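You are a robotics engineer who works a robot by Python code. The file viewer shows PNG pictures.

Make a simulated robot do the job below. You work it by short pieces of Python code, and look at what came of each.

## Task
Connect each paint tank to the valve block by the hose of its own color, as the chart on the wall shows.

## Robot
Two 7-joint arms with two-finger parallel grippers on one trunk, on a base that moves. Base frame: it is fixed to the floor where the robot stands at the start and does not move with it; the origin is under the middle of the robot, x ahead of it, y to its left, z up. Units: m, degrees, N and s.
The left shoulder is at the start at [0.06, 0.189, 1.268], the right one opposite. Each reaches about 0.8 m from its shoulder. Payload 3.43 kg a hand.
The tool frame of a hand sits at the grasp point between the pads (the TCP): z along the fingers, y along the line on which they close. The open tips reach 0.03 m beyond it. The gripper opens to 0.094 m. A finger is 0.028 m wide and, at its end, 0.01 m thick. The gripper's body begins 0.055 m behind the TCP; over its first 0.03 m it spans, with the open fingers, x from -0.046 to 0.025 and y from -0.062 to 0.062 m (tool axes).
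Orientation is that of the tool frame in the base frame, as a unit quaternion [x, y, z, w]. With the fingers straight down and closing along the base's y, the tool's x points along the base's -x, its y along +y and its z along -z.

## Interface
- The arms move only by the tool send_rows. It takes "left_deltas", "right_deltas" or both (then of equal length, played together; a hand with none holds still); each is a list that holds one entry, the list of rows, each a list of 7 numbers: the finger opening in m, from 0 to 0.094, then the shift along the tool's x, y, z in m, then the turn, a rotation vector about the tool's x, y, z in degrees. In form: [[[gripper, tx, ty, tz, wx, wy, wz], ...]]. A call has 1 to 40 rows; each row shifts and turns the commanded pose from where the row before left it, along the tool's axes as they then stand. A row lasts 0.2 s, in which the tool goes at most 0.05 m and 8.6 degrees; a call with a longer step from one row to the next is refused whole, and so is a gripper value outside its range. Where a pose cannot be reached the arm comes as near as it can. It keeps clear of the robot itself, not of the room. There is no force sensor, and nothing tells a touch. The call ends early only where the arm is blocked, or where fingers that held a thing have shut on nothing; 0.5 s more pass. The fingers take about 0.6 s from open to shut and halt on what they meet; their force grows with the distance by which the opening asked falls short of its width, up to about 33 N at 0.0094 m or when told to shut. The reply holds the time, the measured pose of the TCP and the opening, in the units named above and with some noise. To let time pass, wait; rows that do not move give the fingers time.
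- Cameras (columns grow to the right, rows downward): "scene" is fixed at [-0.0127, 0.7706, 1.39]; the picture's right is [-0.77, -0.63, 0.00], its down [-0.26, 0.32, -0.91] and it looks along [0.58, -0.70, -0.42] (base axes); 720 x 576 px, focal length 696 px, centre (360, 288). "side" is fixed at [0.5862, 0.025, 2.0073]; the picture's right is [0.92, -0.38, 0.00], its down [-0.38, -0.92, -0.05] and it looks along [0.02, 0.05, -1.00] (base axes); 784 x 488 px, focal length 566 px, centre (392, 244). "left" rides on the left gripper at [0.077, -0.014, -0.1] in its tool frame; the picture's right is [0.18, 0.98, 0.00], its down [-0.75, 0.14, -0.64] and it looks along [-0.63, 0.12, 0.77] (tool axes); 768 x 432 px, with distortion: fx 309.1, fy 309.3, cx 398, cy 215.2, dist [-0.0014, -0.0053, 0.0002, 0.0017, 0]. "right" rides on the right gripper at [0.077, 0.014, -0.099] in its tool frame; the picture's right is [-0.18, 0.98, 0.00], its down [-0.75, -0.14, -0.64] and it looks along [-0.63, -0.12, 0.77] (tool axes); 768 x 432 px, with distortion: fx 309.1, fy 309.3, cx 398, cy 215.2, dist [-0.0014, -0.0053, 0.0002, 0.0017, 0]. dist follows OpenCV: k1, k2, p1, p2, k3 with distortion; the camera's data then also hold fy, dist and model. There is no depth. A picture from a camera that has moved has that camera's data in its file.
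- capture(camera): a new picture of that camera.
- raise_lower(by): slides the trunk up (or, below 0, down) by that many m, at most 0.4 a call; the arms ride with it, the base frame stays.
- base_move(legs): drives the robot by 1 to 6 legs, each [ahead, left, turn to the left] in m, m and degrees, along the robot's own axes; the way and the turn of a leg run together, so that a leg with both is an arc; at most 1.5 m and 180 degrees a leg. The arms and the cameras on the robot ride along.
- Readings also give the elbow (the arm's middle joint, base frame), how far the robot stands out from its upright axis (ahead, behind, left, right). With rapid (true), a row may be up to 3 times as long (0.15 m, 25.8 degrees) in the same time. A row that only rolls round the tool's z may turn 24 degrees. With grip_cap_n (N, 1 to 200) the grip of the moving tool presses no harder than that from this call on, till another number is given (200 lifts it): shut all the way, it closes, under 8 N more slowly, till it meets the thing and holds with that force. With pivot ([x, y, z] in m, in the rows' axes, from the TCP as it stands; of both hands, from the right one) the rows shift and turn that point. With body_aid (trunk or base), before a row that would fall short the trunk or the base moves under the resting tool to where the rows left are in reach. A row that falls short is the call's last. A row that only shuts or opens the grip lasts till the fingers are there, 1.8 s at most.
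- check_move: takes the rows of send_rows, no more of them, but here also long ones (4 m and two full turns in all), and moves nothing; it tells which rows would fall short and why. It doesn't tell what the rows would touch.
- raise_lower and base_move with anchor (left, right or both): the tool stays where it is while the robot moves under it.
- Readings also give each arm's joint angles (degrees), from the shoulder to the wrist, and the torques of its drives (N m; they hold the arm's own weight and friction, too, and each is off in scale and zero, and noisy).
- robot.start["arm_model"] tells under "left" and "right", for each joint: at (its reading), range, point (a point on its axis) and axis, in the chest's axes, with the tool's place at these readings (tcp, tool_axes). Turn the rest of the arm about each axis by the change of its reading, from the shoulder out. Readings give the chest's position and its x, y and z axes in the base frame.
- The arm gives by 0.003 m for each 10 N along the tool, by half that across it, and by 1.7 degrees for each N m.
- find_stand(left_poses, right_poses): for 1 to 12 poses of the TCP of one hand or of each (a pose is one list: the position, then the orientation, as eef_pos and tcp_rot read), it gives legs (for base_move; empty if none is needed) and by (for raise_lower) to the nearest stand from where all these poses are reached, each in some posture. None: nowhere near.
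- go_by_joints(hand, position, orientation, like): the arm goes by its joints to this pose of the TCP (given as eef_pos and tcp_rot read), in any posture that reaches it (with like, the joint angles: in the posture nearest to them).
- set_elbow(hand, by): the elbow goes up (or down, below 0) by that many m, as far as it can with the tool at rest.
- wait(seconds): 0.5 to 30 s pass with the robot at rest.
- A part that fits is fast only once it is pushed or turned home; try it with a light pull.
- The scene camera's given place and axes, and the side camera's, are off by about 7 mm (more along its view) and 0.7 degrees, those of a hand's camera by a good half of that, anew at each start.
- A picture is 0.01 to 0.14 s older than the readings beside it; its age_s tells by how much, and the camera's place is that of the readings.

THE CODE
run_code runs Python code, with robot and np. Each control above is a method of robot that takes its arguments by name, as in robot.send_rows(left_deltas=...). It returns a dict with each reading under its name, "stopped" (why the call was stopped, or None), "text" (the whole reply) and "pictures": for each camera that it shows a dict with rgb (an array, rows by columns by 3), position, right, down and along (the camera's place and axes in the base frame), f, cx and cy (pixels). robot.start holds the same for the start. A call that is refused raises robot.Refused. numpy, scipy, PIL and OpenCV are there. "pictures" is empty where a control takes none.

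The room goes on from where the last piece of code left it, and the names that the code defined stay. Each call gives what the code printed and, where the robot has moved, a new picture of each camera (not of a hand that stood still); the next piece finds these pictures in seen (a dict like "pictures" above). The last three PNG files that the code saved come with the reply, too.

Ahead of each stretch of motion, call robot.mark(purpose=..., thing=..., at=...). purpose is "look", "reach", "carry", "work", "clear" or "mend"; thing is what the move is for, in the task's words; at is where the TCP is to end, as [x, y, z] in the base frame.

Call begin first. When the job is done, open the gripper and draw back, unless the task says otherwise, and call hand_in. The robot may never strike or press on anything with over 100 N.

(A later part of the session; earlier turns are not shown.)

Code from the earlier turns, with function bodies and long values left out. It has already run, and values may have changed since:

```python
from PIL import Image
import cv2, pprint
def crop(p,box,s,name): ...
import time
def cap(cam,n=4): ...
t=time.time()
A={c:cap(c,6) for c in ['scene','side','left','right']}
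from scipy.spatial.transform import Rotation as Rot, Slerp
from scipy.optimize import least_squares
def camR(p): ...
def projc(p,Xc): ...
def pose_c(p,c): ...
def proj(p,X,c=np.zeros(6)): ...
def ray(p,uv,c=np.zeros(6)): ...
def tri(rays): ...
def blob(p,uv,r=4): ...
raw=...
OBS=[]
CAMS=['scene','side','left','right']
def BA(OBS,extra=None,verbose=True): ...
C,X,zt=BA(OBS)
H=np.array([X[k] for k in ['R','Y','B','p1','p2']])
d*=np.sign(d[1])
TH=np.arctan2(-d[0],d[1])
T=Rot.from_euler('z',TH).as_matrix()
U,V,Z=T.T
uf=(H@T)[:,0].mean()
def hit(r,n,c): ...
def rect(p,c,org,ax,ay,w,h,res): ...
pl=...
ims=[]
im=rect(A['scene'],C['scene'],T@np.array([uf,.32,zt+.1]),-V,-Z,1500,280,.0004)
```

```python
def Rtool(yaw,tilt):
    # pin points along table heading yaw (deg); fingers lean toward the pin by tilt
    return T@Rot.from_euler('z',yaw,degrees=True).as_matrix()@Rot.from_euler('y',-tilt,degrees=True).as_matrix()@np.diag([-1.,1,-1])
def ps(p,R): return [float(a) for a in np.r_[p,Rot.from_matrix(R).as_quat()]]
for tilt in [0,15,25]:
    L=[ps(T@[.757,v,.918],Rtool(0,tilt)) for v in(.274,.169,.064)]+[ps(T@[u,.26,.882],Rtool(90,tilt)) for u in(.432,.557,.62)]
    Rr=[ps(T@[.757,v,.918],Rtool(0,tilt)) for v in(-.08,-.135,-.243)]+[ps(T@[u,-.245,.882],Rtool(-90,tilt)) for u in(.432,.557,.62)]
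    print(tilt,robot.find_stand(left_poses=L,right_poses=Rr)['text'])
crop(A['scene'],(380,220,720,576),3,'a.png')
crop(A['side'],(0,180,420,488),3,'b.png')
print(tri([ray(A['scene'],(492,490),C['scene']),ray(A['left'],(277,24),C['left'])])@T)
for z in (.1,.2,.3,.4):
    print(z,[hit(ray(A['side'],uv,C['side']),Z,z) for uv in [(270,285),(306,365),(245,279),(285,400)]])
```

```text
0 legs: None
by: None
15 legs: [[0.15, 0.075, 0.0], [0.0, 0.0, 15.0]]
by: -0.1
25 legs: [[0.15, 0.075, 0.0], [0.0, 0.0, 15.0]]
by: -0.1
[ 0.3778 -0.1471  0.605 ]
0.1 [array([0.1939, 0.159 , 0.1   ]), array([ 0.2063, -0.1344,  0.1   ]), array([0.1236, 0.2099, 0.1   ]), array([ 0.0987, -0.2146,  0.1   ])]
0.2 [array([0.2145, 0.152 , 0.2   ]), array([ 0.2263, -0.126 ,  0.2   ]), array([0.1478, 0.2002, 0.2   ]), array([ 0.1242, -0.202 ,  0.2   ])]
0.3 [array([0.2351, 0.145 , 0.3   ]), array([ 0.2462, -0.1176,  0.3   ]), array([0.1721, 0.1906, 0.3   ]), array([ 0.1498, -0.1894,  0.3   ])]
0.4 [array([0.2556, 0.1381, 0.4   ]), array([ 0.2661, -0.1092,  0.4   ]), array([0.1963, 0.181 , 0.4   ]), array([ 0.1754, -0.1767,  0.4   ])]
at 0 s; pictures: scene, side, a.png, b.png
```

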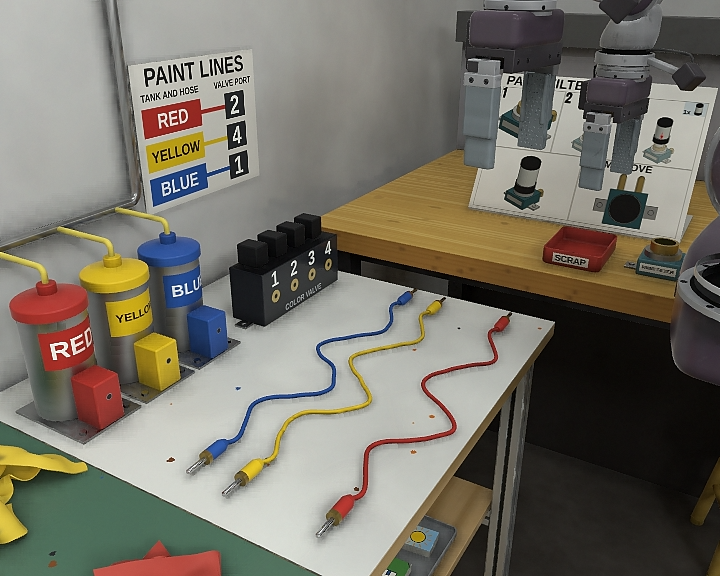

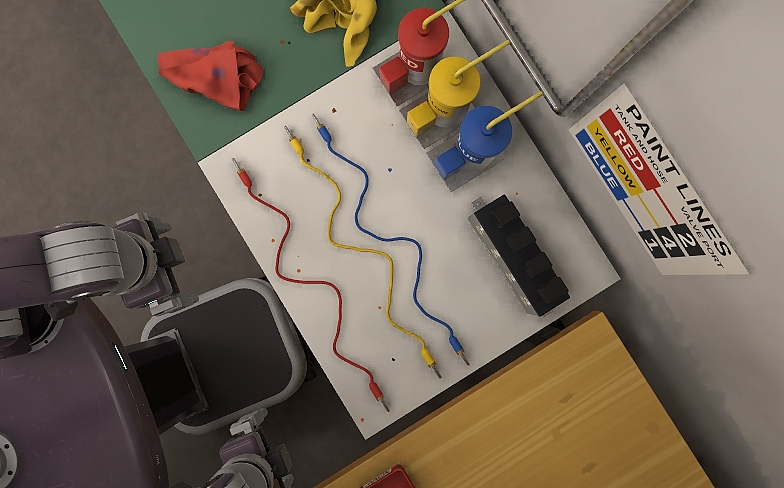

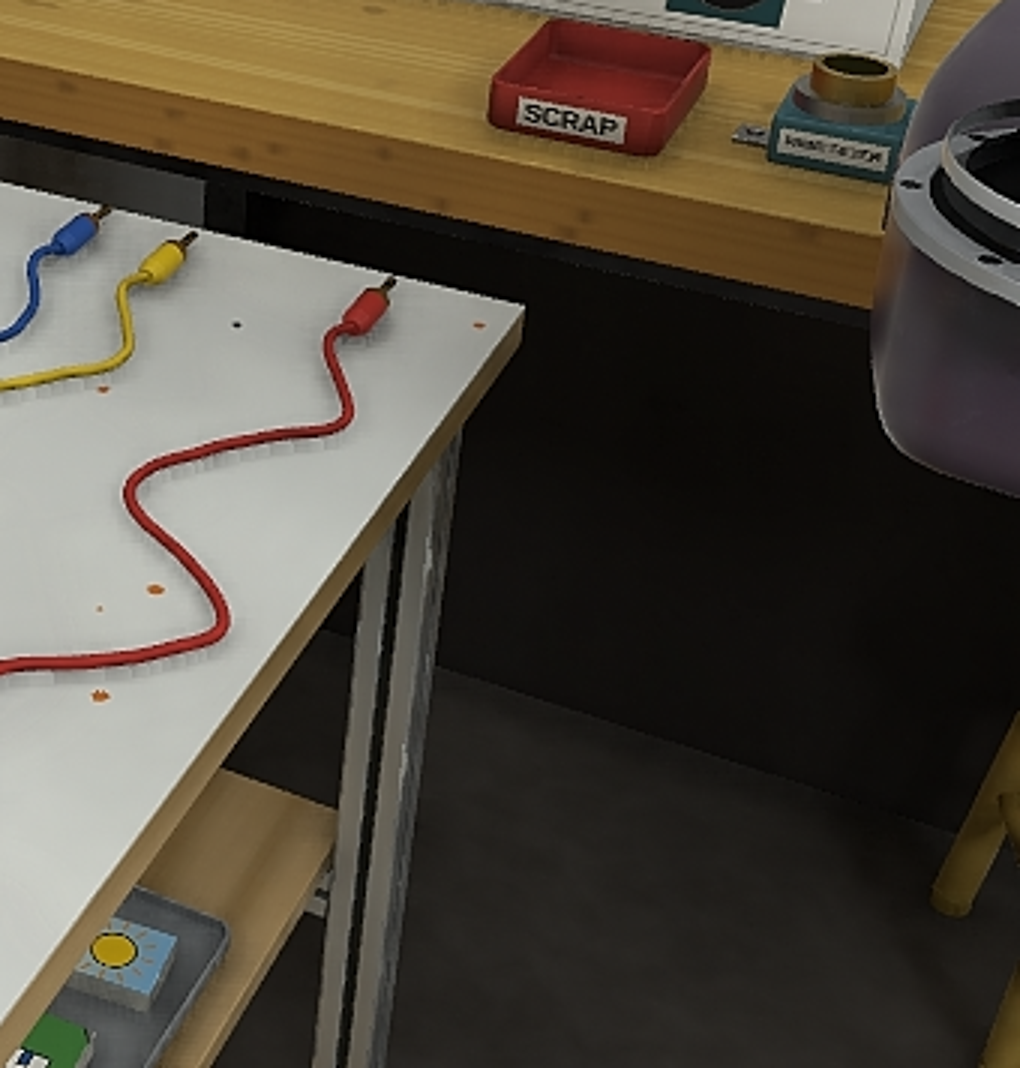

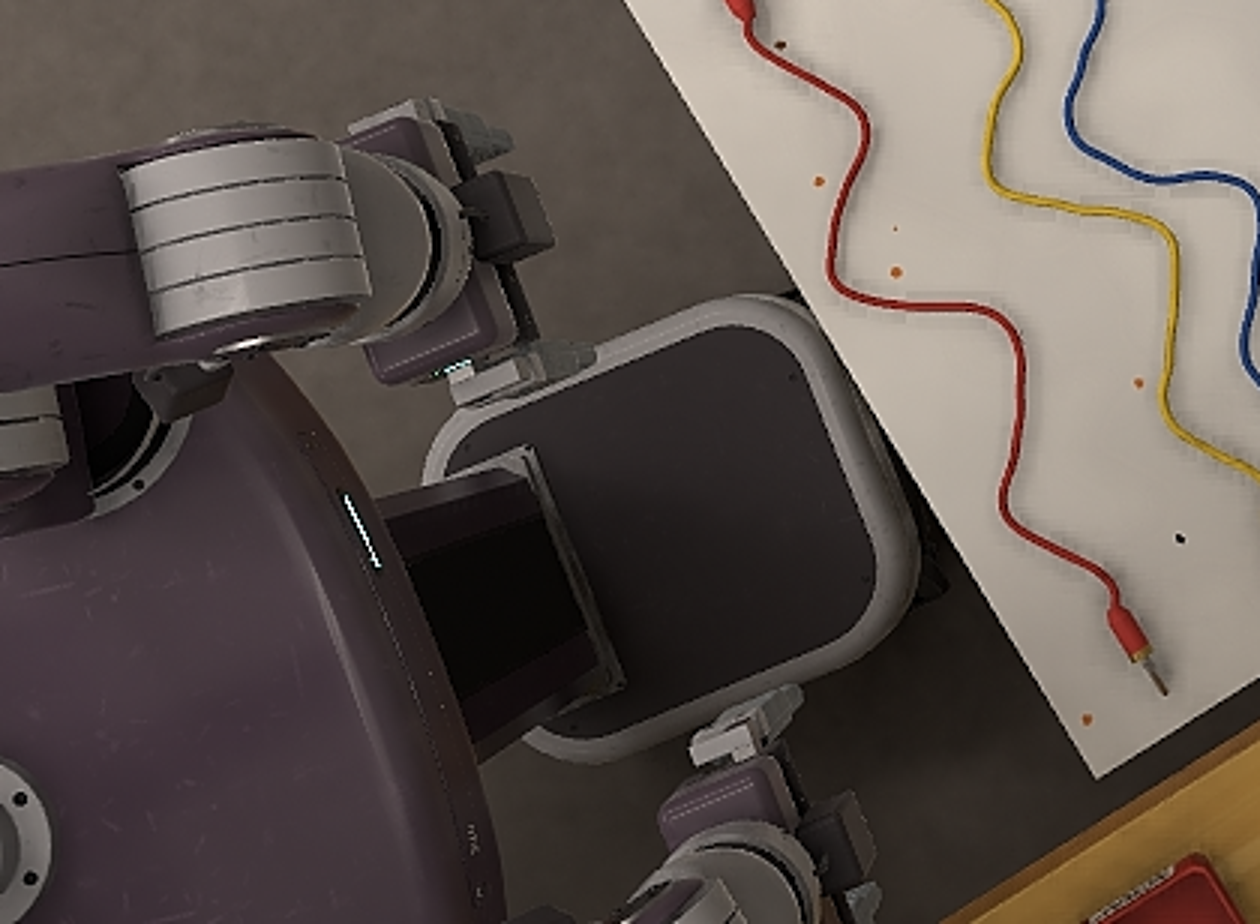

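```python
for uv in [(378,33),(383,32),(388,33),(389,37)]: print('foot r',hit(ray(A['right'],uv,C['right']),Z,0)@T)
for uv in [(284,6),(293,6),(297,11),(292,19)]: print('foot l',hit(ray(A['left'],uv,C['left']),Z,0)@T)
for uv in [(496,490),(507,490),(516,490),(521,490)]: print('leg scene',hit(ray(A['scene'],uv,C['scene']),U,.378)@T)
print('wood corner',tri([ray(A['scene'],(322,217),C['scene']),ray(A['side'],(603,313),C['side'])])@T)
AM=robot.start['arm_model']
def fk(h,q):
    m=AM[h]; R=np.eye(3); t=np.zeros(3); pts=[]
    for i in range(7):
        a=np.array(m['axis'][i]);a/=np.linalg.norm(a); p=np.array(m['point'][i]); pts.append(R@p+t)
        Ri=Rot.from_rotvec(a*np.radians(q[i]-m['at'][i])).as_matrix()
        t=t+R@(p-Ri@p); R=R@Ri
    return R@np.array(m['tcp'])+t, R@np.array(m['tool_axes']).T, np.array(pts)
def ik(h,p,R,cp,cR,q0=None):
    m=AM[h]; lo,hi=np.array(m['range']).T; mid=(lo+hi)/2
    pc=cR.T@(p-cp); Rc=cR.T@R
    def f(q):
        a,b,_=fk(h,q); return np.r_[(a-pc)*1000,Rot.from_matrix(b.T@Rc).as_rotvec()*300,0.5*((q-mid)/(hi-lo)*2)**5]
    if q0 is None: q0=[0,50,10,70,0,30,0]
    s=least_squares(f,q0,bounds=(lo,hi),max_nfev=80); return s.x,np.linalg.norm(s.fun[:6])
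for (bu,bv,hd,cz,tilt) in [(.12,.03,9.3,1.2,12),(.13,.04,9.3,1.2,15)]:
    cp=T@[bu,bv,cz]; cR=Rot.from_euler('z',hd,degrees=True).as_matrix(); print(bu,bv,hd,cz,tilt)
    for h,L in [('left',[(.757,v,.897,0) for v in(.274,.064)]+[(u,.26,.86,90) for u in(.432,.62)]),('right',[(.757,v,.897,0) for v in(-.08,-.243)]+[(u,-.245,.86,-90) for u in(.432,.62)])]:
        for u,v,z,y in L:
            R=Rtool(y,tilt); q,e=ik(h,T@[u,v,z]-R[:,2]*.025,R,cp,cR); print(h,u,v,np.round(q),round(e,2))
crop(A['scene'],(440,0,720,210),5,'a.png')
```

```text
foot r [ 0.3902 -0.3046  0.    ]
foot r [ 0.3934 -0.2866  0.    ]
foot r [ 0.4024 -0.2708  0.    ]
foot r [ 0.4155 -0.2719  0.    ]
foot l [ 0.3951 -0.3134  0.    ]
foot l [ 0.3947 -0.2805  0.    ]
foot l [ 0.4099 -0.2687  0.    ]
foot l [ 0.4354 -0.292   0.    ]
leg scene [ 0.378  -0.1228  0.6269]
leg scene [ 0.378  -0.1875  0.5793]
leg scene [ 0.378  -0.2467  0.5357]
leg scene [ 0.378  -0.2825  0.5094]
wood corner [ 0.8683 -0.339   0.9479]
0.12 0.03 9.3 1.2 12
left 0.757 0.274 [ 6. 69.  0. 63.  2. 36. -8.] 0.0
left 0.757 0.064 [-16.  75.  -2.  55.  -5.  42.  20.] 0.0
left 0.432 0.26 [ -1.  27.  45. 111.  76. -12.  16.] 0.0
left 0.62 0.26 [ -1.  59.   6.  89. -27.  28. 115.] 0.0
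right 0.757 -0.08 [-8. 70. -0. 62. -3. 37. 11.] 0.0
right 0.757 -0.243 [  9.  70.  -0.  61.   3.  37. -11.] 0.0
right 0.432 -0.245 [  9.  27.  46. 110.  70. -13.  12.] 0.0
right 0.62 -0.245 [  5.  59.   6.  89. -27.  27. 110.] 0.0
0.13 0.04 9.3 1.2 15
left 0.757 0.274 [ 5. 64.  4. 70.  3. 27. -7.] 0.0
left 0.757 0.064 [-18.  70.   1.  61.  -8.  34.  24.] 0.0
left 0.432 0.26 [ -7.  27.  47. 111.  78. -15.  19.] 0.0
left 0.62 0.26 [ -4.  56.  12.  88. -33.  29. 123.] 0.0
right 0.757 -0.08 [-8. 65.  4. 69. -4. 28. 11.] 0.0
right 0.757 -0.243 [ 10.  66.   3.  68.   6.  29. -15.] 0.0
right 0.432 -0.245 [  9.   3.  80.  88. -66.  16. 147.] 0.0
right 0.62 -0.245 [  5.  56.  12.  88. -35.  27. 117.] 0.0
at 0 s; pictures: a.png
```

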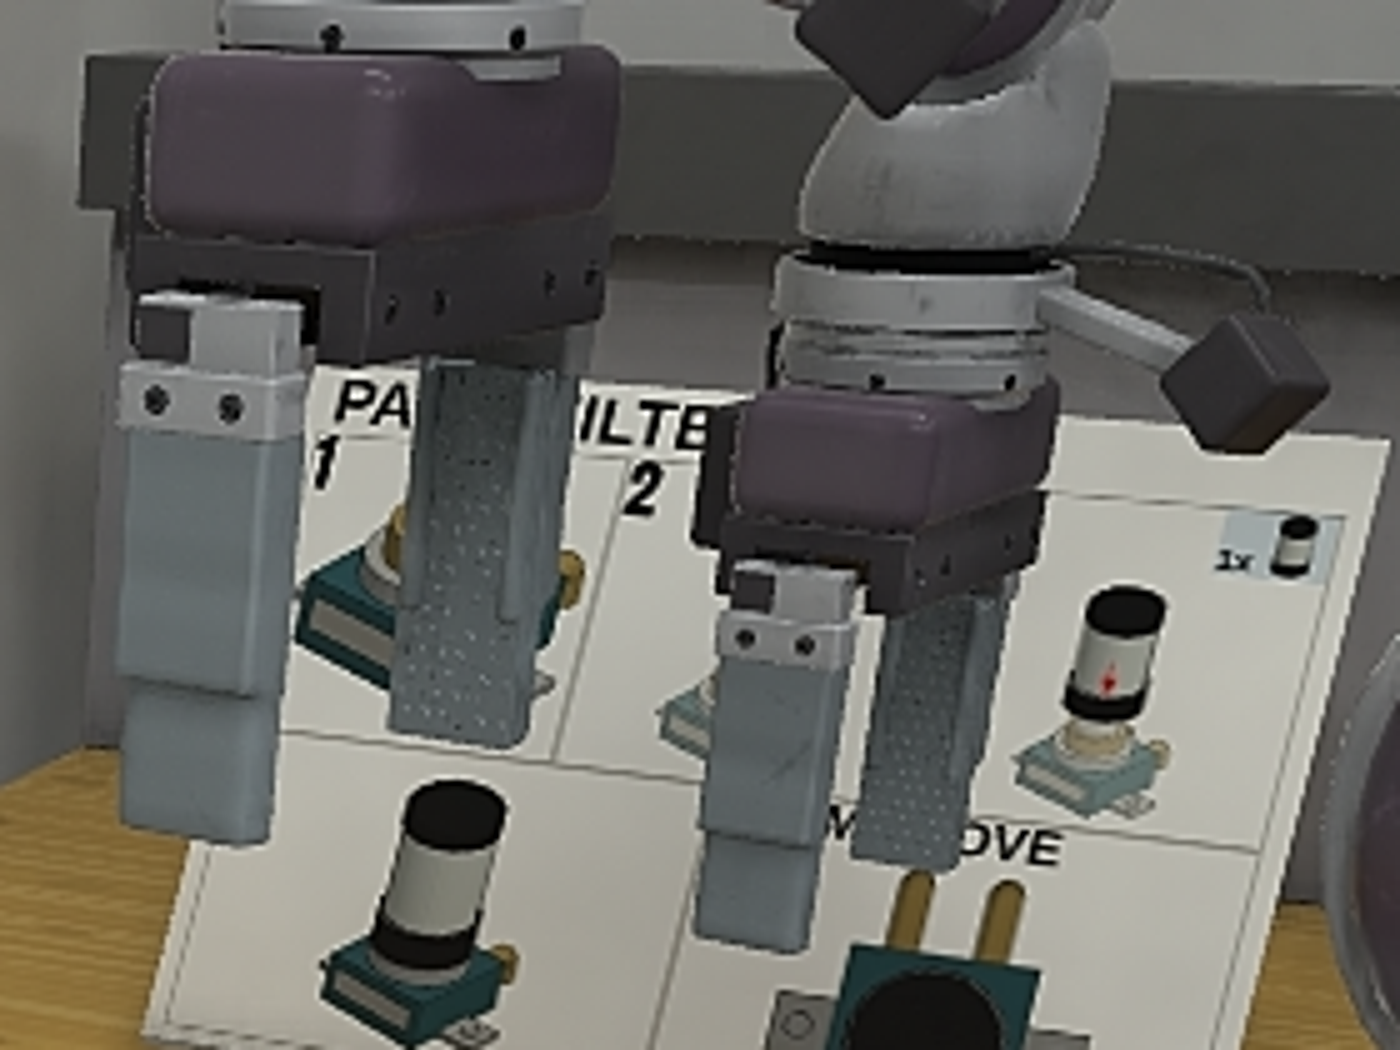

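```python
LOG=[]
def keep(r,tag):
    LOG.append((tag,r)); print(r['text']); return r
robot.mark(purpose='reach',thing='blue hose',at=[float(a) for a in T@[.619,.25,.93]])
r=keep(robot.base_move(legs=[[0.122,0.032,9.3]]),'base')
print(r['pictures'].keys())
B1={c:cap(c,4) for c in ['left','right']}
r=keep(robot.raise_lower(by=-0.10),'trunk')
B2={c:cap(c,4) for c in ['left','right']}
for rr,B in [(robot.start,A),(LOG[0][1],B1),(LOG[1][1],B2)]:
    for h in ['left','right']:
        R=Rot.from_quat(rr[h+'_tcp_rot']).as_matrix(); p=np.array(rr[h+'_eef_pos'])
        print(h,R.T@(B[h]['position']-p),Rot.from_matrix(R.T@camR(B[h])).as_rotvec(degrees=True))
print(r['left_joint angles'],r['left_tcp_rot'])
```

```text
time: 1.9
left_eef_pos: [0.4039, 0.2429, 1.255]
left_tcp_rot: [-0.081, 0.997, -0.001, -0.001]
left_opening: 0.0939
left_joint angles: [-8.0, -3.4, -0.1, 128.5, 0.0, 55.1, 8.0]
left_joint torques: [-0.36, -3.74, -4.86, -3.47, 0.01, 0.0, -0.12]
left_elbow: [0.1651, 0.2389, 1.5873]
right_eef_pos: [0.456, -0.0459, 1.1688]
right_tcp_rot: [-0.082, 0.997, 0.0, 0.0]
right_opening: 0.094
right_joint angles: [-10.4, 0.5, 14.6, 128.7, 0.0, 36.2, 10.4]
right_joint torques: [-0.29, -5.91, -8.17, -2.83, -0.02, -0.11, 0.03]
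right_elbow: [0.2791, -0.1099, 1.5707]
trunk travel left (down, up): [-0.84, 0.15]
robot x, y, heading: [0.1192, 0.0383, 9.3]
stands out: [0.368, 0.248, 0.265, 0.265]
chest position: [0.1191, 0.0423, 1.268]
chest axes: [[0.9869, 0.161, -0.0003], [-0.161, 0.9869, -0.0001], [0.0003, 0.0002, 1.0]]
dict_keys([])
time: 3.7
left_eef_pos: [0.4039, 0.2449, 1.1556]
left_tcp_rot: [-0.081, 0.997, -0.001, -0.001]
left_opening: 0.0939
left_joint angles: [-8.0, -3.5, -0.1, 128.6, 0.0, 55.1, 8.0]
left_joint torques: [-0.43, -3.18, -4.64, -3.35, 0.04, -0.01, -0.11]
left_elbow: [0.1622, 0.2381, 1.4881]
right_eef_pos: [0.4576, -0.0459, 1.0681]
right_tcp_rot: [-0.082, 0.997, 0.0, 0.001]
right_opening: 0.094
right_joint angles: [-10.4, 0.4, 14.9, 128.5, 0.0, 36.2, 10.4]
right_joint torques: [-0.31, -5.3, -7.82, -2.84, 0.0, -0.1, 0.03]
right_elbow: [0.2786, -0.1101, 1.4704]
trunk travel left (down, up): [-0.74, 0.25]
robot x, y, heading: [0.119, 0.0383, 9.3]
stands out: [0.369, 0.248, 0.265, 0.265]
chest position: [0.1184, 0.0427, 1.1678]
chest axes: [[0.9869, 0.161, -0.0004], [-0.161, 0.9869, 0.0], [0.0004, 0.0001, 1.0]]
left [ 0.0762 -0.0149 -0.0995] [-33.291  -27.6807  75.9158]
right [ 0.0775  0.0156 -0.1006] [-28.8163 -34.9831  96.0008]
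left [ 0.0779 -0.0124 -0.0989] [-33.3641 -27.4933  75.9626]
right [ 0.0761  0.0151 -0.0993] [-28.8347 -34.888   96.0879]
left [ 0.0779 -0.0157 -0.0985] [-33.3989 -27.6365  75.9349]
right [ 0.0777  0.015  -0.1001] [-28.8003 -34.8866  96.1473]
[-8.0, -3.5, -0.1, 128.6, 0.0, 55.1, 8.0] [-0.081, 0.997, -0.001, -0.001]
at 4 s; pictures: scene, right, left, side
```

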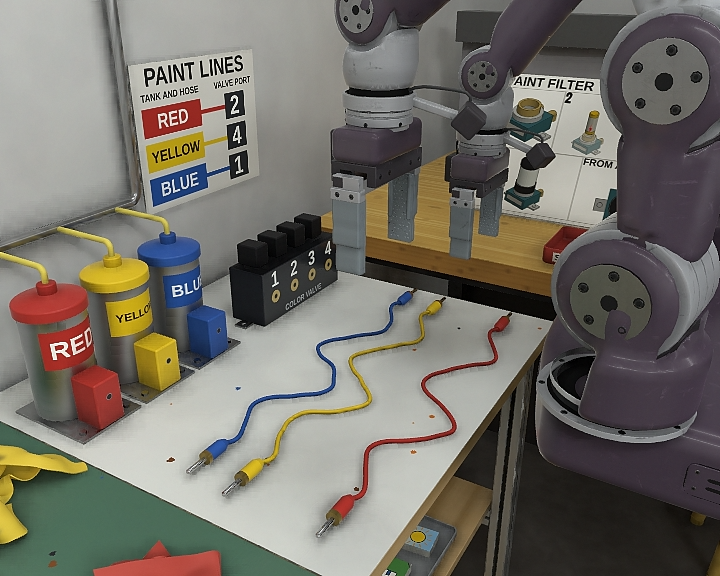

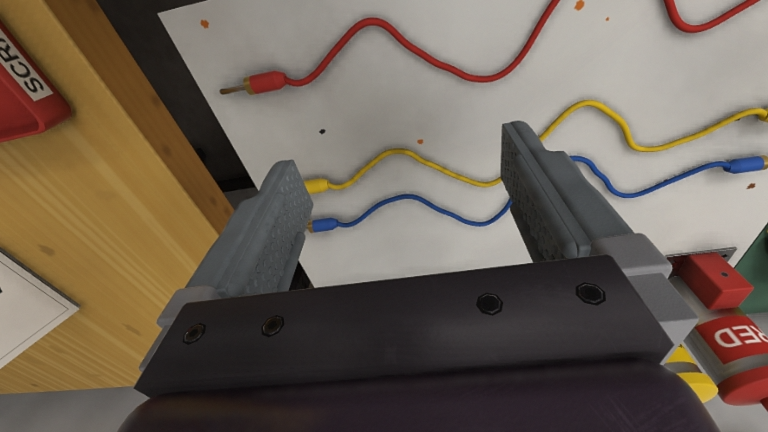

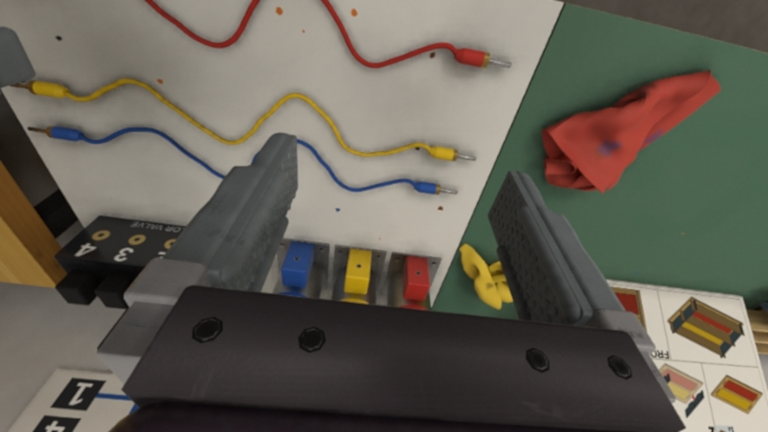

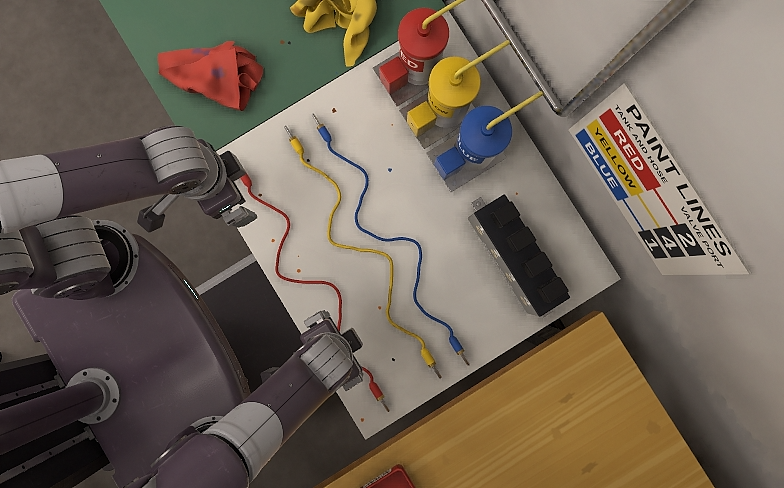

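```python
for h in ['left','right']: print(B1[h]['position'],B2[h]['position'],seen[h]['position'])
SZ=dict(s1=.0045,s2=.0035,s3=.0035,s4=.005,s5=.002,s6=.0045,s7=.004,s8=.005,s9=.006,s10=.002,g1=.004,R=.0036,Y=.0036,B=.0036,p1=.0045,p2=.0045,p3=.0045,p4=.0045)
def detect(cam,p,n):
    ax,ay=(-V,-U) if n[0] in 'sg' else (-V,-Z)
    o,R=pose_c(p,C[cam]); xc=(X[n]-o)@R
    if xc[2]<.03 or np.hypot(*xc[:2])/xc[2]>1.6: return None
    uv=proj(p,X[n],C[cam])[0]; hh,ww=p['rgb'].shape[:2]
    if not(6<uv[0]<ww-6 and 6<uv[1]<hh-6): return None
    px=xc[2]/p['f']; rad=SZ[n]+1.6*px+.0005
    if n[0]=='p': rad=.0075
    N=48; res=rad*3.2/N; c=X[n].copy()
    for it in range(4):
        im=rect(p,C[cam],c-(ax+ay)*res*N/2,ax,ay,N,N,res); w=im.astype(float)
        yy,xx=(np.mgrid[:N,:N]+.5-N/2)*res; rr=np.hypot(xx,yy)
        ring=w[(rr>rad)&(rr<rad*1.2)]; bg=np.median(ring,0)
        d=np.clip(bg-w,0,None).sum(2)*(rr<=rad); mx=d.max(); d=np.clip(d-.25*mx,0,.5*mx)
        if d.sum()==0: return None
        c=c+ax*(xx*d).sum()/d.sum()+ay*(yy*d).sum()/d.sum()
    q=np.percentile(np.abs(ring-bg).sum(1),97)/mx
    ok=mx>30 and q<(.45 if n[0]=='p' else .25) and np.linalg.norm(c-X[n])<.004
    if n[0]=='s' and (bg.min()<110): ok=False
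    return proj(p,c,C[cam])[0],ok,im,(c-X[n])@T
def addviews(lst,skip=(),name='m.png'):
    rows=[]
    for cam,p in lst:
        t=[];s=''
        for n in SZ:
            if n in skip: continue
            d=detect(cam,p,n)
            if d and d[1]:
                OBS.append((cam,p,n,d[0],.3)); im=cv2.resize(d[2],(80,80)); cv2.putText(im,n,(1,11),0,.4,(255,0,255)); cv2.circle(im,(40,40),0,(0,255,0)); t.append(im); s+=f' {n}{np.round(d[3]*1e3,1)}'
        print(cam,s)
        t=t[:18]; rows.append(np.hstack(t+[np.zeros((80,80,3),'u1')]*(18-len(t))))
    if name: Image.fromarray(np.vstack(rows)).save(name)
OBS=[o for o in OBS if o[2] in('C1',)]
addviews([(c,A[c]) for c in CAMS]+[(h,B[h]) for B in(B1,B2) for h in('left','right')])
def extra(C,X,zt):
    ks=[k for k in ['R','Y','B','p1','p2','p3','p4'] if k in X]; z=np.array([X[k][2] for k in ks]); return list((z-z.mean())/.0003)
def reBA(verbose=True):
    global C,zt
    C,Xn,zt=BA(OBS,extra,verbose); X.update(Xn)
reBA()
```

```text
[0.3292 0.2183 1.3541] [0.3297 0.217  1.2543] [0.3297 0.217  1.2543]
[ 0.3784 -0.0434  1.2681] [ 0.3783 -0.0438  1.168 ] [ 0.3783 -0.0438  1.168 ]
scene  s1[-0.2  0.3  0. ] s2[-0.1  0.1  0. ] s3[ 0.1 -0.1  0. ] s4[ 0.1 -0.   0. ] s5[-0.1  0.1  0. ] s6[0. 0. 0.] s8[0. 0. 0.] s9[ 0.1 -0.1  0. ] s10[-0.3  0.1  0. ] g1[-0.  0.  0.] R[-0.   0.4 -0.3] Y[ 0.   0.1 -0.2] B[-0.   0.2 -0.2] p1[-0.  -0.1  0.1] p2[-0.   0.1 -0. ] p3[ 0.  -0.1 -0.1] p4[-0.   0.1 -0.2]
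side  s1[-0.1 -0.2  0. ] s2[-0.  0.  0.] s3[-0.1 -0.1  0. ] s4[-0.1  0.1  0. ] s5[-0.2 -0.1  0. ] s6[0.  0.2 0. ] s8[-0.1 -0.   0. ] s9[0.  0.2 0. ] s10[-0. -0.  0.] g1[-0.  -0.2  0. ]
left  s1[ 0.1 -0.1  0. ] s2[ 0. -0.  0.] s4[ 0.1 -0.1  0. ] s5[0. 0. 0.] s6[0.1 0.  0. ] s8[-0.   0.1  0. ] g1[0.3 0.2 0. ] R[ 0.   0.3 -0.2] Y[ 0.   0.2 -0.3] B[-0.  -0.1 -0.1] p1[-0.   0.  -0.1] p2[-0.  -0.  -0.1]
right  s1[0.  0.1 0. ] s2[ 0.1 -0.   0. ] s4[-0.  -0.1  0. ] s5[0.1 0.1 0. ] s6[-0.1 -0.2  0. ] s8[0.3 0.1 0. ] s10[0.1 0.1 0. ] R[-0.   0.  -0.1] Y[ 0.  -0.1 -0.1]
left  s2[-2.7  2.   0. ] s3[-2.8  1.7  0. ] s5[-2.8  1.4  0. ] s8[-3.4  1.8  0. ] s9[-3.4  1.5  0. ]
right  s1[ 0.2 -1.7  0. ] s2[ 0.1 -1.6  0. ] s3[ 0.2 -1.6  0. ] s9[-0.4 -1.2  0. ] s10[-0.7 -1.1  0. ] R[-0.  -0.7 -0.6] p1[ 0.  -1.2  0.5] p2[ 0.  -1.5  0.7] p3[-0.  -1.9  0.6] p4[-0.  -1.5  0.8]
left  s2[-0.7 -0.3  0. ] s3[-0.7 -0.5  0. ] s4[-0.7 -0.6  0. ] s5[-0.8 -0.5  0. ] s6[-0.9 -0.6  0. ] s8[-1.  -0.2  0. ] s9[-1.2 -0.3  0. ] s10[-0.8 -0.1  0. ] R[-0.  -0.  -1.3] Y[ 0.  -0.3 -1.2] B[ 0.  -0.7 -1. ] p3[ 0.  -1.3 -1. ] p4[-0.  -1.  -1.1]
right  s1[-0.1 -1.9  0. ] s2[-0. -2.  0.] s3[-0.  -1.9  0. ] s5[-0.2 -1.9  0. ] s9[-0.3 -1.9  0. ] R[-0.  -1.4 -0.5]
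cost 71.9045329786176 n 133 zt 0.8522811175030914 0.00237031227320934
scene [-0.6067 -4.2575  4.0785] [ 0.3477 -0.4503 -0.2791] +- [1.7477 2.2148 1.498 ] [0.0733 0.1282 0.0679]
side [ 0.1065 -1.3205  0.0938] [0.1317 0.0915 0.0464] +- [3.5456 3.2148 2.6016] [0.1599 0.1885 0.1221]
left [-2.3558 -1.8571  3.1991] [ 0.0229 -0.2196  0.1213] +- [1.3418 1.5949 2.1004] [0.0873 0.0918 0.103 ]
right [-0.6477  2.544   1.0024] [-0.1673 -0.1674 -0.1704] +- [1.5117 1.6703 2.3468] [0.0778 0.0846 0.0922]
B [0.7578 0.1847 0.8975] [2.2272 1.8229 2.3797] [('sc', 0.1), ('le', 0.2), ('le', 0.1)]
C1 [ 0.4144 -0.2566  0.8528] [2.4007 2.0025 2.7029] [('sc', 0.5), ('si', 0.6), ('le', 0.4), ('ri', 1.2)]
R [0.7235 0.3924 0.8973] [1.9114 1.7386 2.3477] [('sc', 0.1), ('le', 0.1), ('ri', 0.1), ('ri', 0.0), ('le', 0.2), ('ri', 0.3)]
Y [0.7404 0.2887 0.8976] [2.0727 1.7661 2.369 ] [('sc', 0.1), ('le', 0.2), ('ri', 0.1), ('le', 0.1)]
g1 [0.5764 0.5563 0.8516] [1.6851 1.5837 2.4365] [('sc', 0.0), ('si', 0.1), ('le', 0.1)]
p1 [0.7816 0.0422 0.8977] [2.377  1.9278 2.3823] [('sc', 0.1), ('le', 0.1), ('ri', 0.2)]
p2 [ 0.7904 -0.0114  0.8976] [2.464  1.9764 2.3837] [('sc', 0.2), ('le', 0.1), ('ri', 0.2)]
p3 [ 0.7994 -0.0648  0.8976] [2.562  2.038  2.3813] [('sc', 0.1), ('ri', 0.2), ('le', 0.1)]
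p4 [ 0.8084 -0.1185  0.8976] [2.6568 2.1116 2.3825] [('sc', 0.1), ('ri', 0.3), ('le', 0.1)]
s1 [ 0.423  -0.2188  0.8523] [2.2552 1.7749 2.3773] [('sc', 0.2), ('si', 0.1), ('le', 0.8), ('ri', 0.7), ('ri', 0.3), ('ri', 0.4)]
s10 [0.7085 0.3139 0.8523] [1.9819 1.7069 2.3783] [('sc', 0.0), ('si', 0.1), ('ri', 0.0), ('ri', 0.1), ('le', 0.2)]
s2 [ 0.5266 -0.1319  0.8523] [2.2292 1.7493 2.3748] [('sc', 0.1), ('si', 0.1), ('le', 0.6), ('ri', 0.4), ('le', 1.3), ('ri', 0.2), ('le', 0.3), ('ri', 0.3)]
s3 [ 0.5408 -0.0247  0.8523] [2.0922 1.6423 2.3753] [('sc', 0.2), ('si', 0.1), ('le', 1.3), ('ri', 0.3), ('le', 0.2), ('ri', 0.1)]
s4 [0.4166 0.1077 0.8524] [1.7802 1.4078 2.3767] [('sc', 0.1), ('si', 0.0), ('le', 0.5), ('ri', 0.5), ('le', 0.2)]
s5 [0.4272 0.1355 0.8522] [1.7424 1.3872 2.3715] [('sc', 0.1), ('si', 0.1), ('le', 0.5), ('ri', 0.6), ('le', 1.6), ('le', 0.1), ('ri', 0.5)]
s6 [0.3911 0.1849 0.8523] [1.6586 1.3406 2.3774] [('sc', 0.1), ('si', 0.2), ('le', 0.5), ('ri', 0.3), ('le', 0.1)]
s8 [0.6678 0.2286 0.8523] [1.9984 1.6598 2.3783] [('sc', 0.2), ('si', 0.1), ('le', 0.4), ('ri', 0.1), ('le', 1.2), ('le', 0.1)]
s9 [0.6083 0.3874 0.8521] [1.7421 1.559  2.3718] [('sc', 0.1), ('si', 0.2), ('le', 1.5), ('ri', 0.2), ('le', 0.3), ('ri', 0.6)]
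at 4 s; pictures: m.png
```

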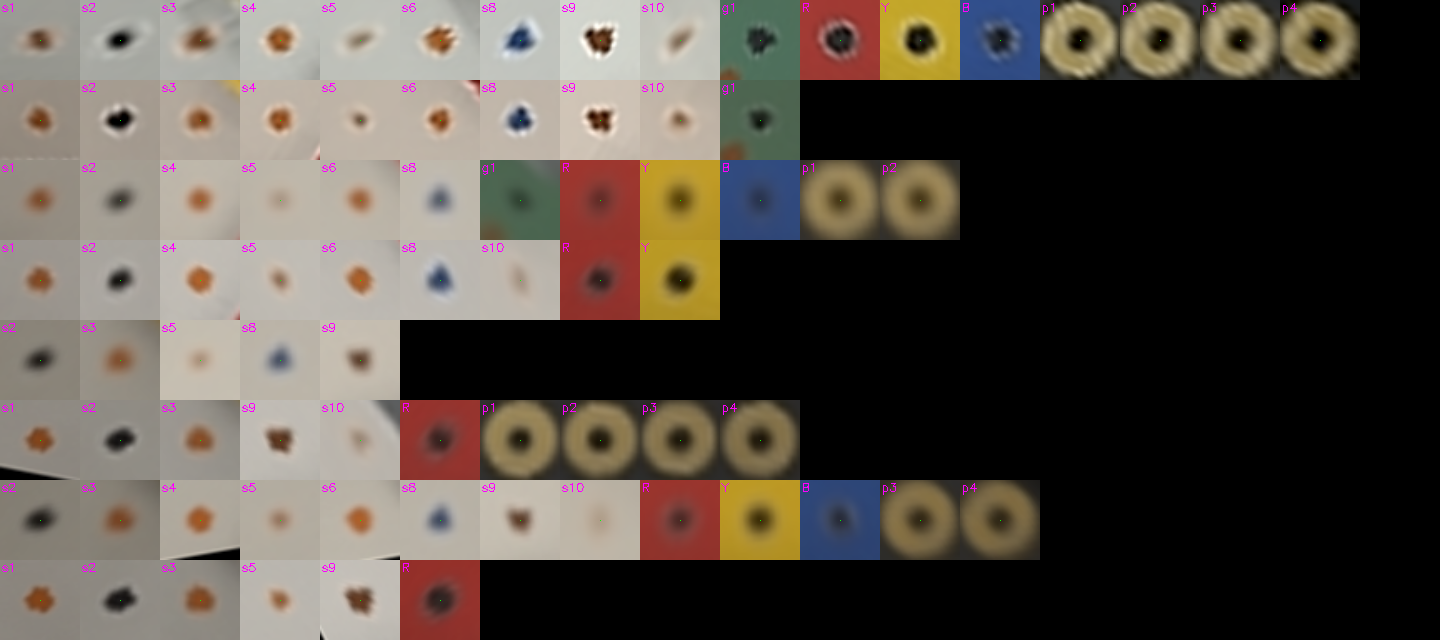

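```python
def pose_c(p,c):
    R=camR(p); o=p['position']+R@c[:3]; R=R@Rot.from_rotvec(c[3:6]).as_matrix()
    e=p.get('e')
    if e is not None: o=o+e[:3]; R=Rot.from_rotvec(e[3:]).as_matrix()@R
    return o,R
HOLES=['R','Y','B','p1','p2','p3','p4']
TOBS=[]  # (hand, tool point, uv, sigma)
MOUNT={}
for h in ['left','right']:
    Rs=[Rot.from_quat(rr[h+'_tcp_rot']).as_matrix().T@camR(B[h]) for rr,B in [(robot.start,A),(LOG[0][1],B1),(LOG[1][1],B2)]]
    MOUNT[h]=(np.array([.077,-.0142 if h=='left' else .0142,-.0995]),Rot.from_matrix(Rs).mean().as_matrix())
def tcam(h,c=None):
    c=C[h] if c is None else c; o,R=MOUNT[h]; return o+R@c[:3],R@Rot.from_rotvec(c[3:]).as_matrix()
def tproj(h,P,c=None):
    o,R=tcam(h,c); return projc(A[h],(np.atleast_2d(P)-o)@R)
def toolpose(h,p):
    o,R=pose_c(p,C[h]); ot,Rt=tcam(h); Rw=R@Rt.T; return o-Rw@ot,Rw
EXTRA=[]
def reBA(verbose=True):
    global C,zt,SIG
    names=sorted({o[2] for o in OBS if sum(q[2]==o[2] for q in OBS)>1}); ni={n:i for i,n in enumerate(names)}
    views={}
    for o in OBS:
        if o[2] in ni: views.setdefault(id(o[1]),[o[0],o[1],[]])[2].append(o)
    VW=[(c,p,camR(p),np.array([ni[o[2]] for o in l]),np.array([o[3] for o in l]),np.array([o[4] for o in l])[:,None]) for c,p,l in views.values()]
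    hv=[i for i,v in enumerate(VW) if v[0] in('left','right')]; n0=25+3*len(names)
    si=[ni[n] for n in names if n[0]=='s']; hi=[ni[n] for n in HOLES if n in ni]
    pri=np.array([np.r_[k*np.array([.004,.004,.006]),[k*np.radians(.42)]*3] for k in(1,1,.55,.55)])
    def f(x):
        Cc=x[:24].reshape(4,6); P=x[25:n0].reshape(-1,3); E=x[n0:].reshape(-1,6); r=[]
        RC=Rot.from_rotvec(Cc[:,3:]).as_matrix(); RE=Rot.from_rotvec(E[:,3:]).as_matrix()
        for i,(c,p,R,idx,uv,s) in enumerate(VW):
            k=CAMS.index(c); o=p['position']+R@Cc[k,:3]; R=R@RC[k]
            if k>1: j=hv.index(i); o=o+E[j,:3]; R=RE[j]@R
            r.append(((projc(p,(P[idx]-o)@R)-uv)/s).ravel())
        Ph=P[hi]@T; a=np.polyfit(Ph[:,1],Ph[:,0],1)
        r+=[(Cc/pri).ravel(),(E/np.r_[[.0007]*3,[np.radians(.1)]*3]).ravel(),(P[si,2]-x[24])/.0002,(Ph[:,2]-Ph[:,2].mean())/.0001,(Ph[:,0]-np.polyval(a,Ph[:,1]))/.0003]
        for g in EXTRA: r.append(g(dict(zip(CAMS,Cc))))
        return np.concatenate(r)
    x0=np.r_[np.ravel([C[c] for c in CAMS]),zt,np.ravel([X[n] for n in names]),np.ravel([VW[i][1].get('e',np.zeros(6)) for i in hv])]
    s=least_squares(f,x0,loss='soft_l1',f_scale=2,x_scale=.001,max_nfev=25); x=s.x; sg=np.sqrt(np.diag(np.linalg.inv(s.jac.T@s.jac)))
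    C={c:x[6*i:6*i+6] for i,c in enumerate(CAMS)}; zt=x[24]
    for n in names: X[n]=x[25+3*ni[n]:28+3*ni[n]]
    for j,i in enumerate(hv): VW[i][1]['e']=x[n0+6*j:n0+6*j+6]
    print('cost',round(s.cost,1),'dof',len(s.fun)-len(x),'zt',round(zt,4),round(sg[24],4))
    if verbose:
        for i,c in enumerate(CAMS): print(c,np.round(C[c][:3]*1e3,1),np.round(np.degrees(C[c][3:]),2),'+-',np.round(sg[6*i:6*i+3]*1e3,1),np.round(np.degrees(sg[6*i+3:6*i+6]),2))
        for n in HOLES: print(n,X[n]@T)
        for i in hv[-6:]: e=VW[i][1]['e']; print(VW[i][0],np.round(e[:3]*1e3,1),np.round(np.degrees(e[3:]),2))
OBS=[o[:4]+(.6 if o[2]=='C1' else .15,) for o in OBS]
reBA()
def overlay(p,box,s,segs,pts=(),name=None,gain=1):
    im=np.array(Image.fromarray(p['rgb']).crop(box).resize((int((box[2]-box[0])*s),int((box[3]-box[1])*s)),Image.BICUBIC))
    im=np.clip(im.astype(float)*gain,0,255).astype('u1')
    for uv in segs: cv2.polylines(im,[np.round(((np.array(uv)-box[:2])*s-.5)*16).astype(np.int32)],False,(0,255,0),1,cv2.LINE_AA,4)
    for uv in pts: cv2.circle(im,tuple(int(a) for a in (np.array(uv)-box[:2])*s),2,(255,0,255),-1)
    if name: Image.fromarray(im).save(name)
    return im
def fingers(op):
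    L=[]
    for sg in(-1,1):
        y=sg*op/2; y2=sg*(op/2+.01)
        L.append(np.array([[.014,y,-.03],[.014,y,.03],[-.014,y,.03],[-.014,y,-.03]]))
        L.append(np.array([[.014,y2,.005],[.014,y2,.03],[-.014,y2,.03],[-.014,y2,.005]]))
        L.append(np.array([[.014,y,.03],[.014,y2,.03]]))
    return L
for h,nm in [('left','a.png'),('right','b.png')]:
    overlay(B2[h],(150,100,670,400),3,[tproj(h,l) for l in fingers(.094)],name=nm,gain=1.5)
S=cap('scene',2); sg=[]
for h in ['left','right']:
    o,R=toolpose(h,B2[h]); print(o); sg+=[proj(S,l@R.T+o,C['scene']) for l in fingers(.094)]
overlay(S,(310,160,510,290),7,sg,name='c.png');
```

```text
cost 14.7 dof 140 zt 0.8529 0.0026
scene [-1.5 -4.1  1.8] [ 0.28 -0.36 -0.31] +- [2.2 2.  2.6] [0.04 0.12 0.07]
side [-0.7 -0.6  0.8] [ 0.22 -0.05  0.03] +- [3.3 2.6 2.9] [0.13 0.17 0.13]
left [-0.3 -2.5  1.8] [ 0.06 -0.17  0.2 ] +- [1.4 1.7 2. ] [0.09 0.11 0.11]
right [ 0.   1.9 -0.2] [ 0.07  0.02 -0.12] +- [1.6 1.7 2.2] [0.09 0.1  0.11]
R [0.7743 0.273  0.898 ]
Y [0.7744 0.1678 0.898 ]
B [0.7745 0.0626 0.8979]
p1 [ 0.7745 -0.0816  0.898 ]
p2 [ 0.7745 -0.1357  0.898 ]
p3 [ 0.7746 -0.1898  0.898 ]
p4 [ 0.7746 -0.2439  0.898 ]
left [-0.6  0.1 -0.2] [0.03 0.06 0.01]
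right [ 0.1 -0.7  0.1] [-0.06 -0.02  0.03]
left [ 0.7 -0.5 -0.1] [-0.04 -0.1  -0.03]
right [-0.1  0.2 -0.2] [ 0.01  0.   -0.04]
left [-0.1  0.4  0.1] [ 0.02  0.05 -0.02]
right [0.  0.5 0.2] [0.03 0.04 0.02]
[0.4031 0.2437 1.1548]
[ 0.4567 -0.0447  1.0687]
at 4 s; pictures: a.png, b.png, c.png
```

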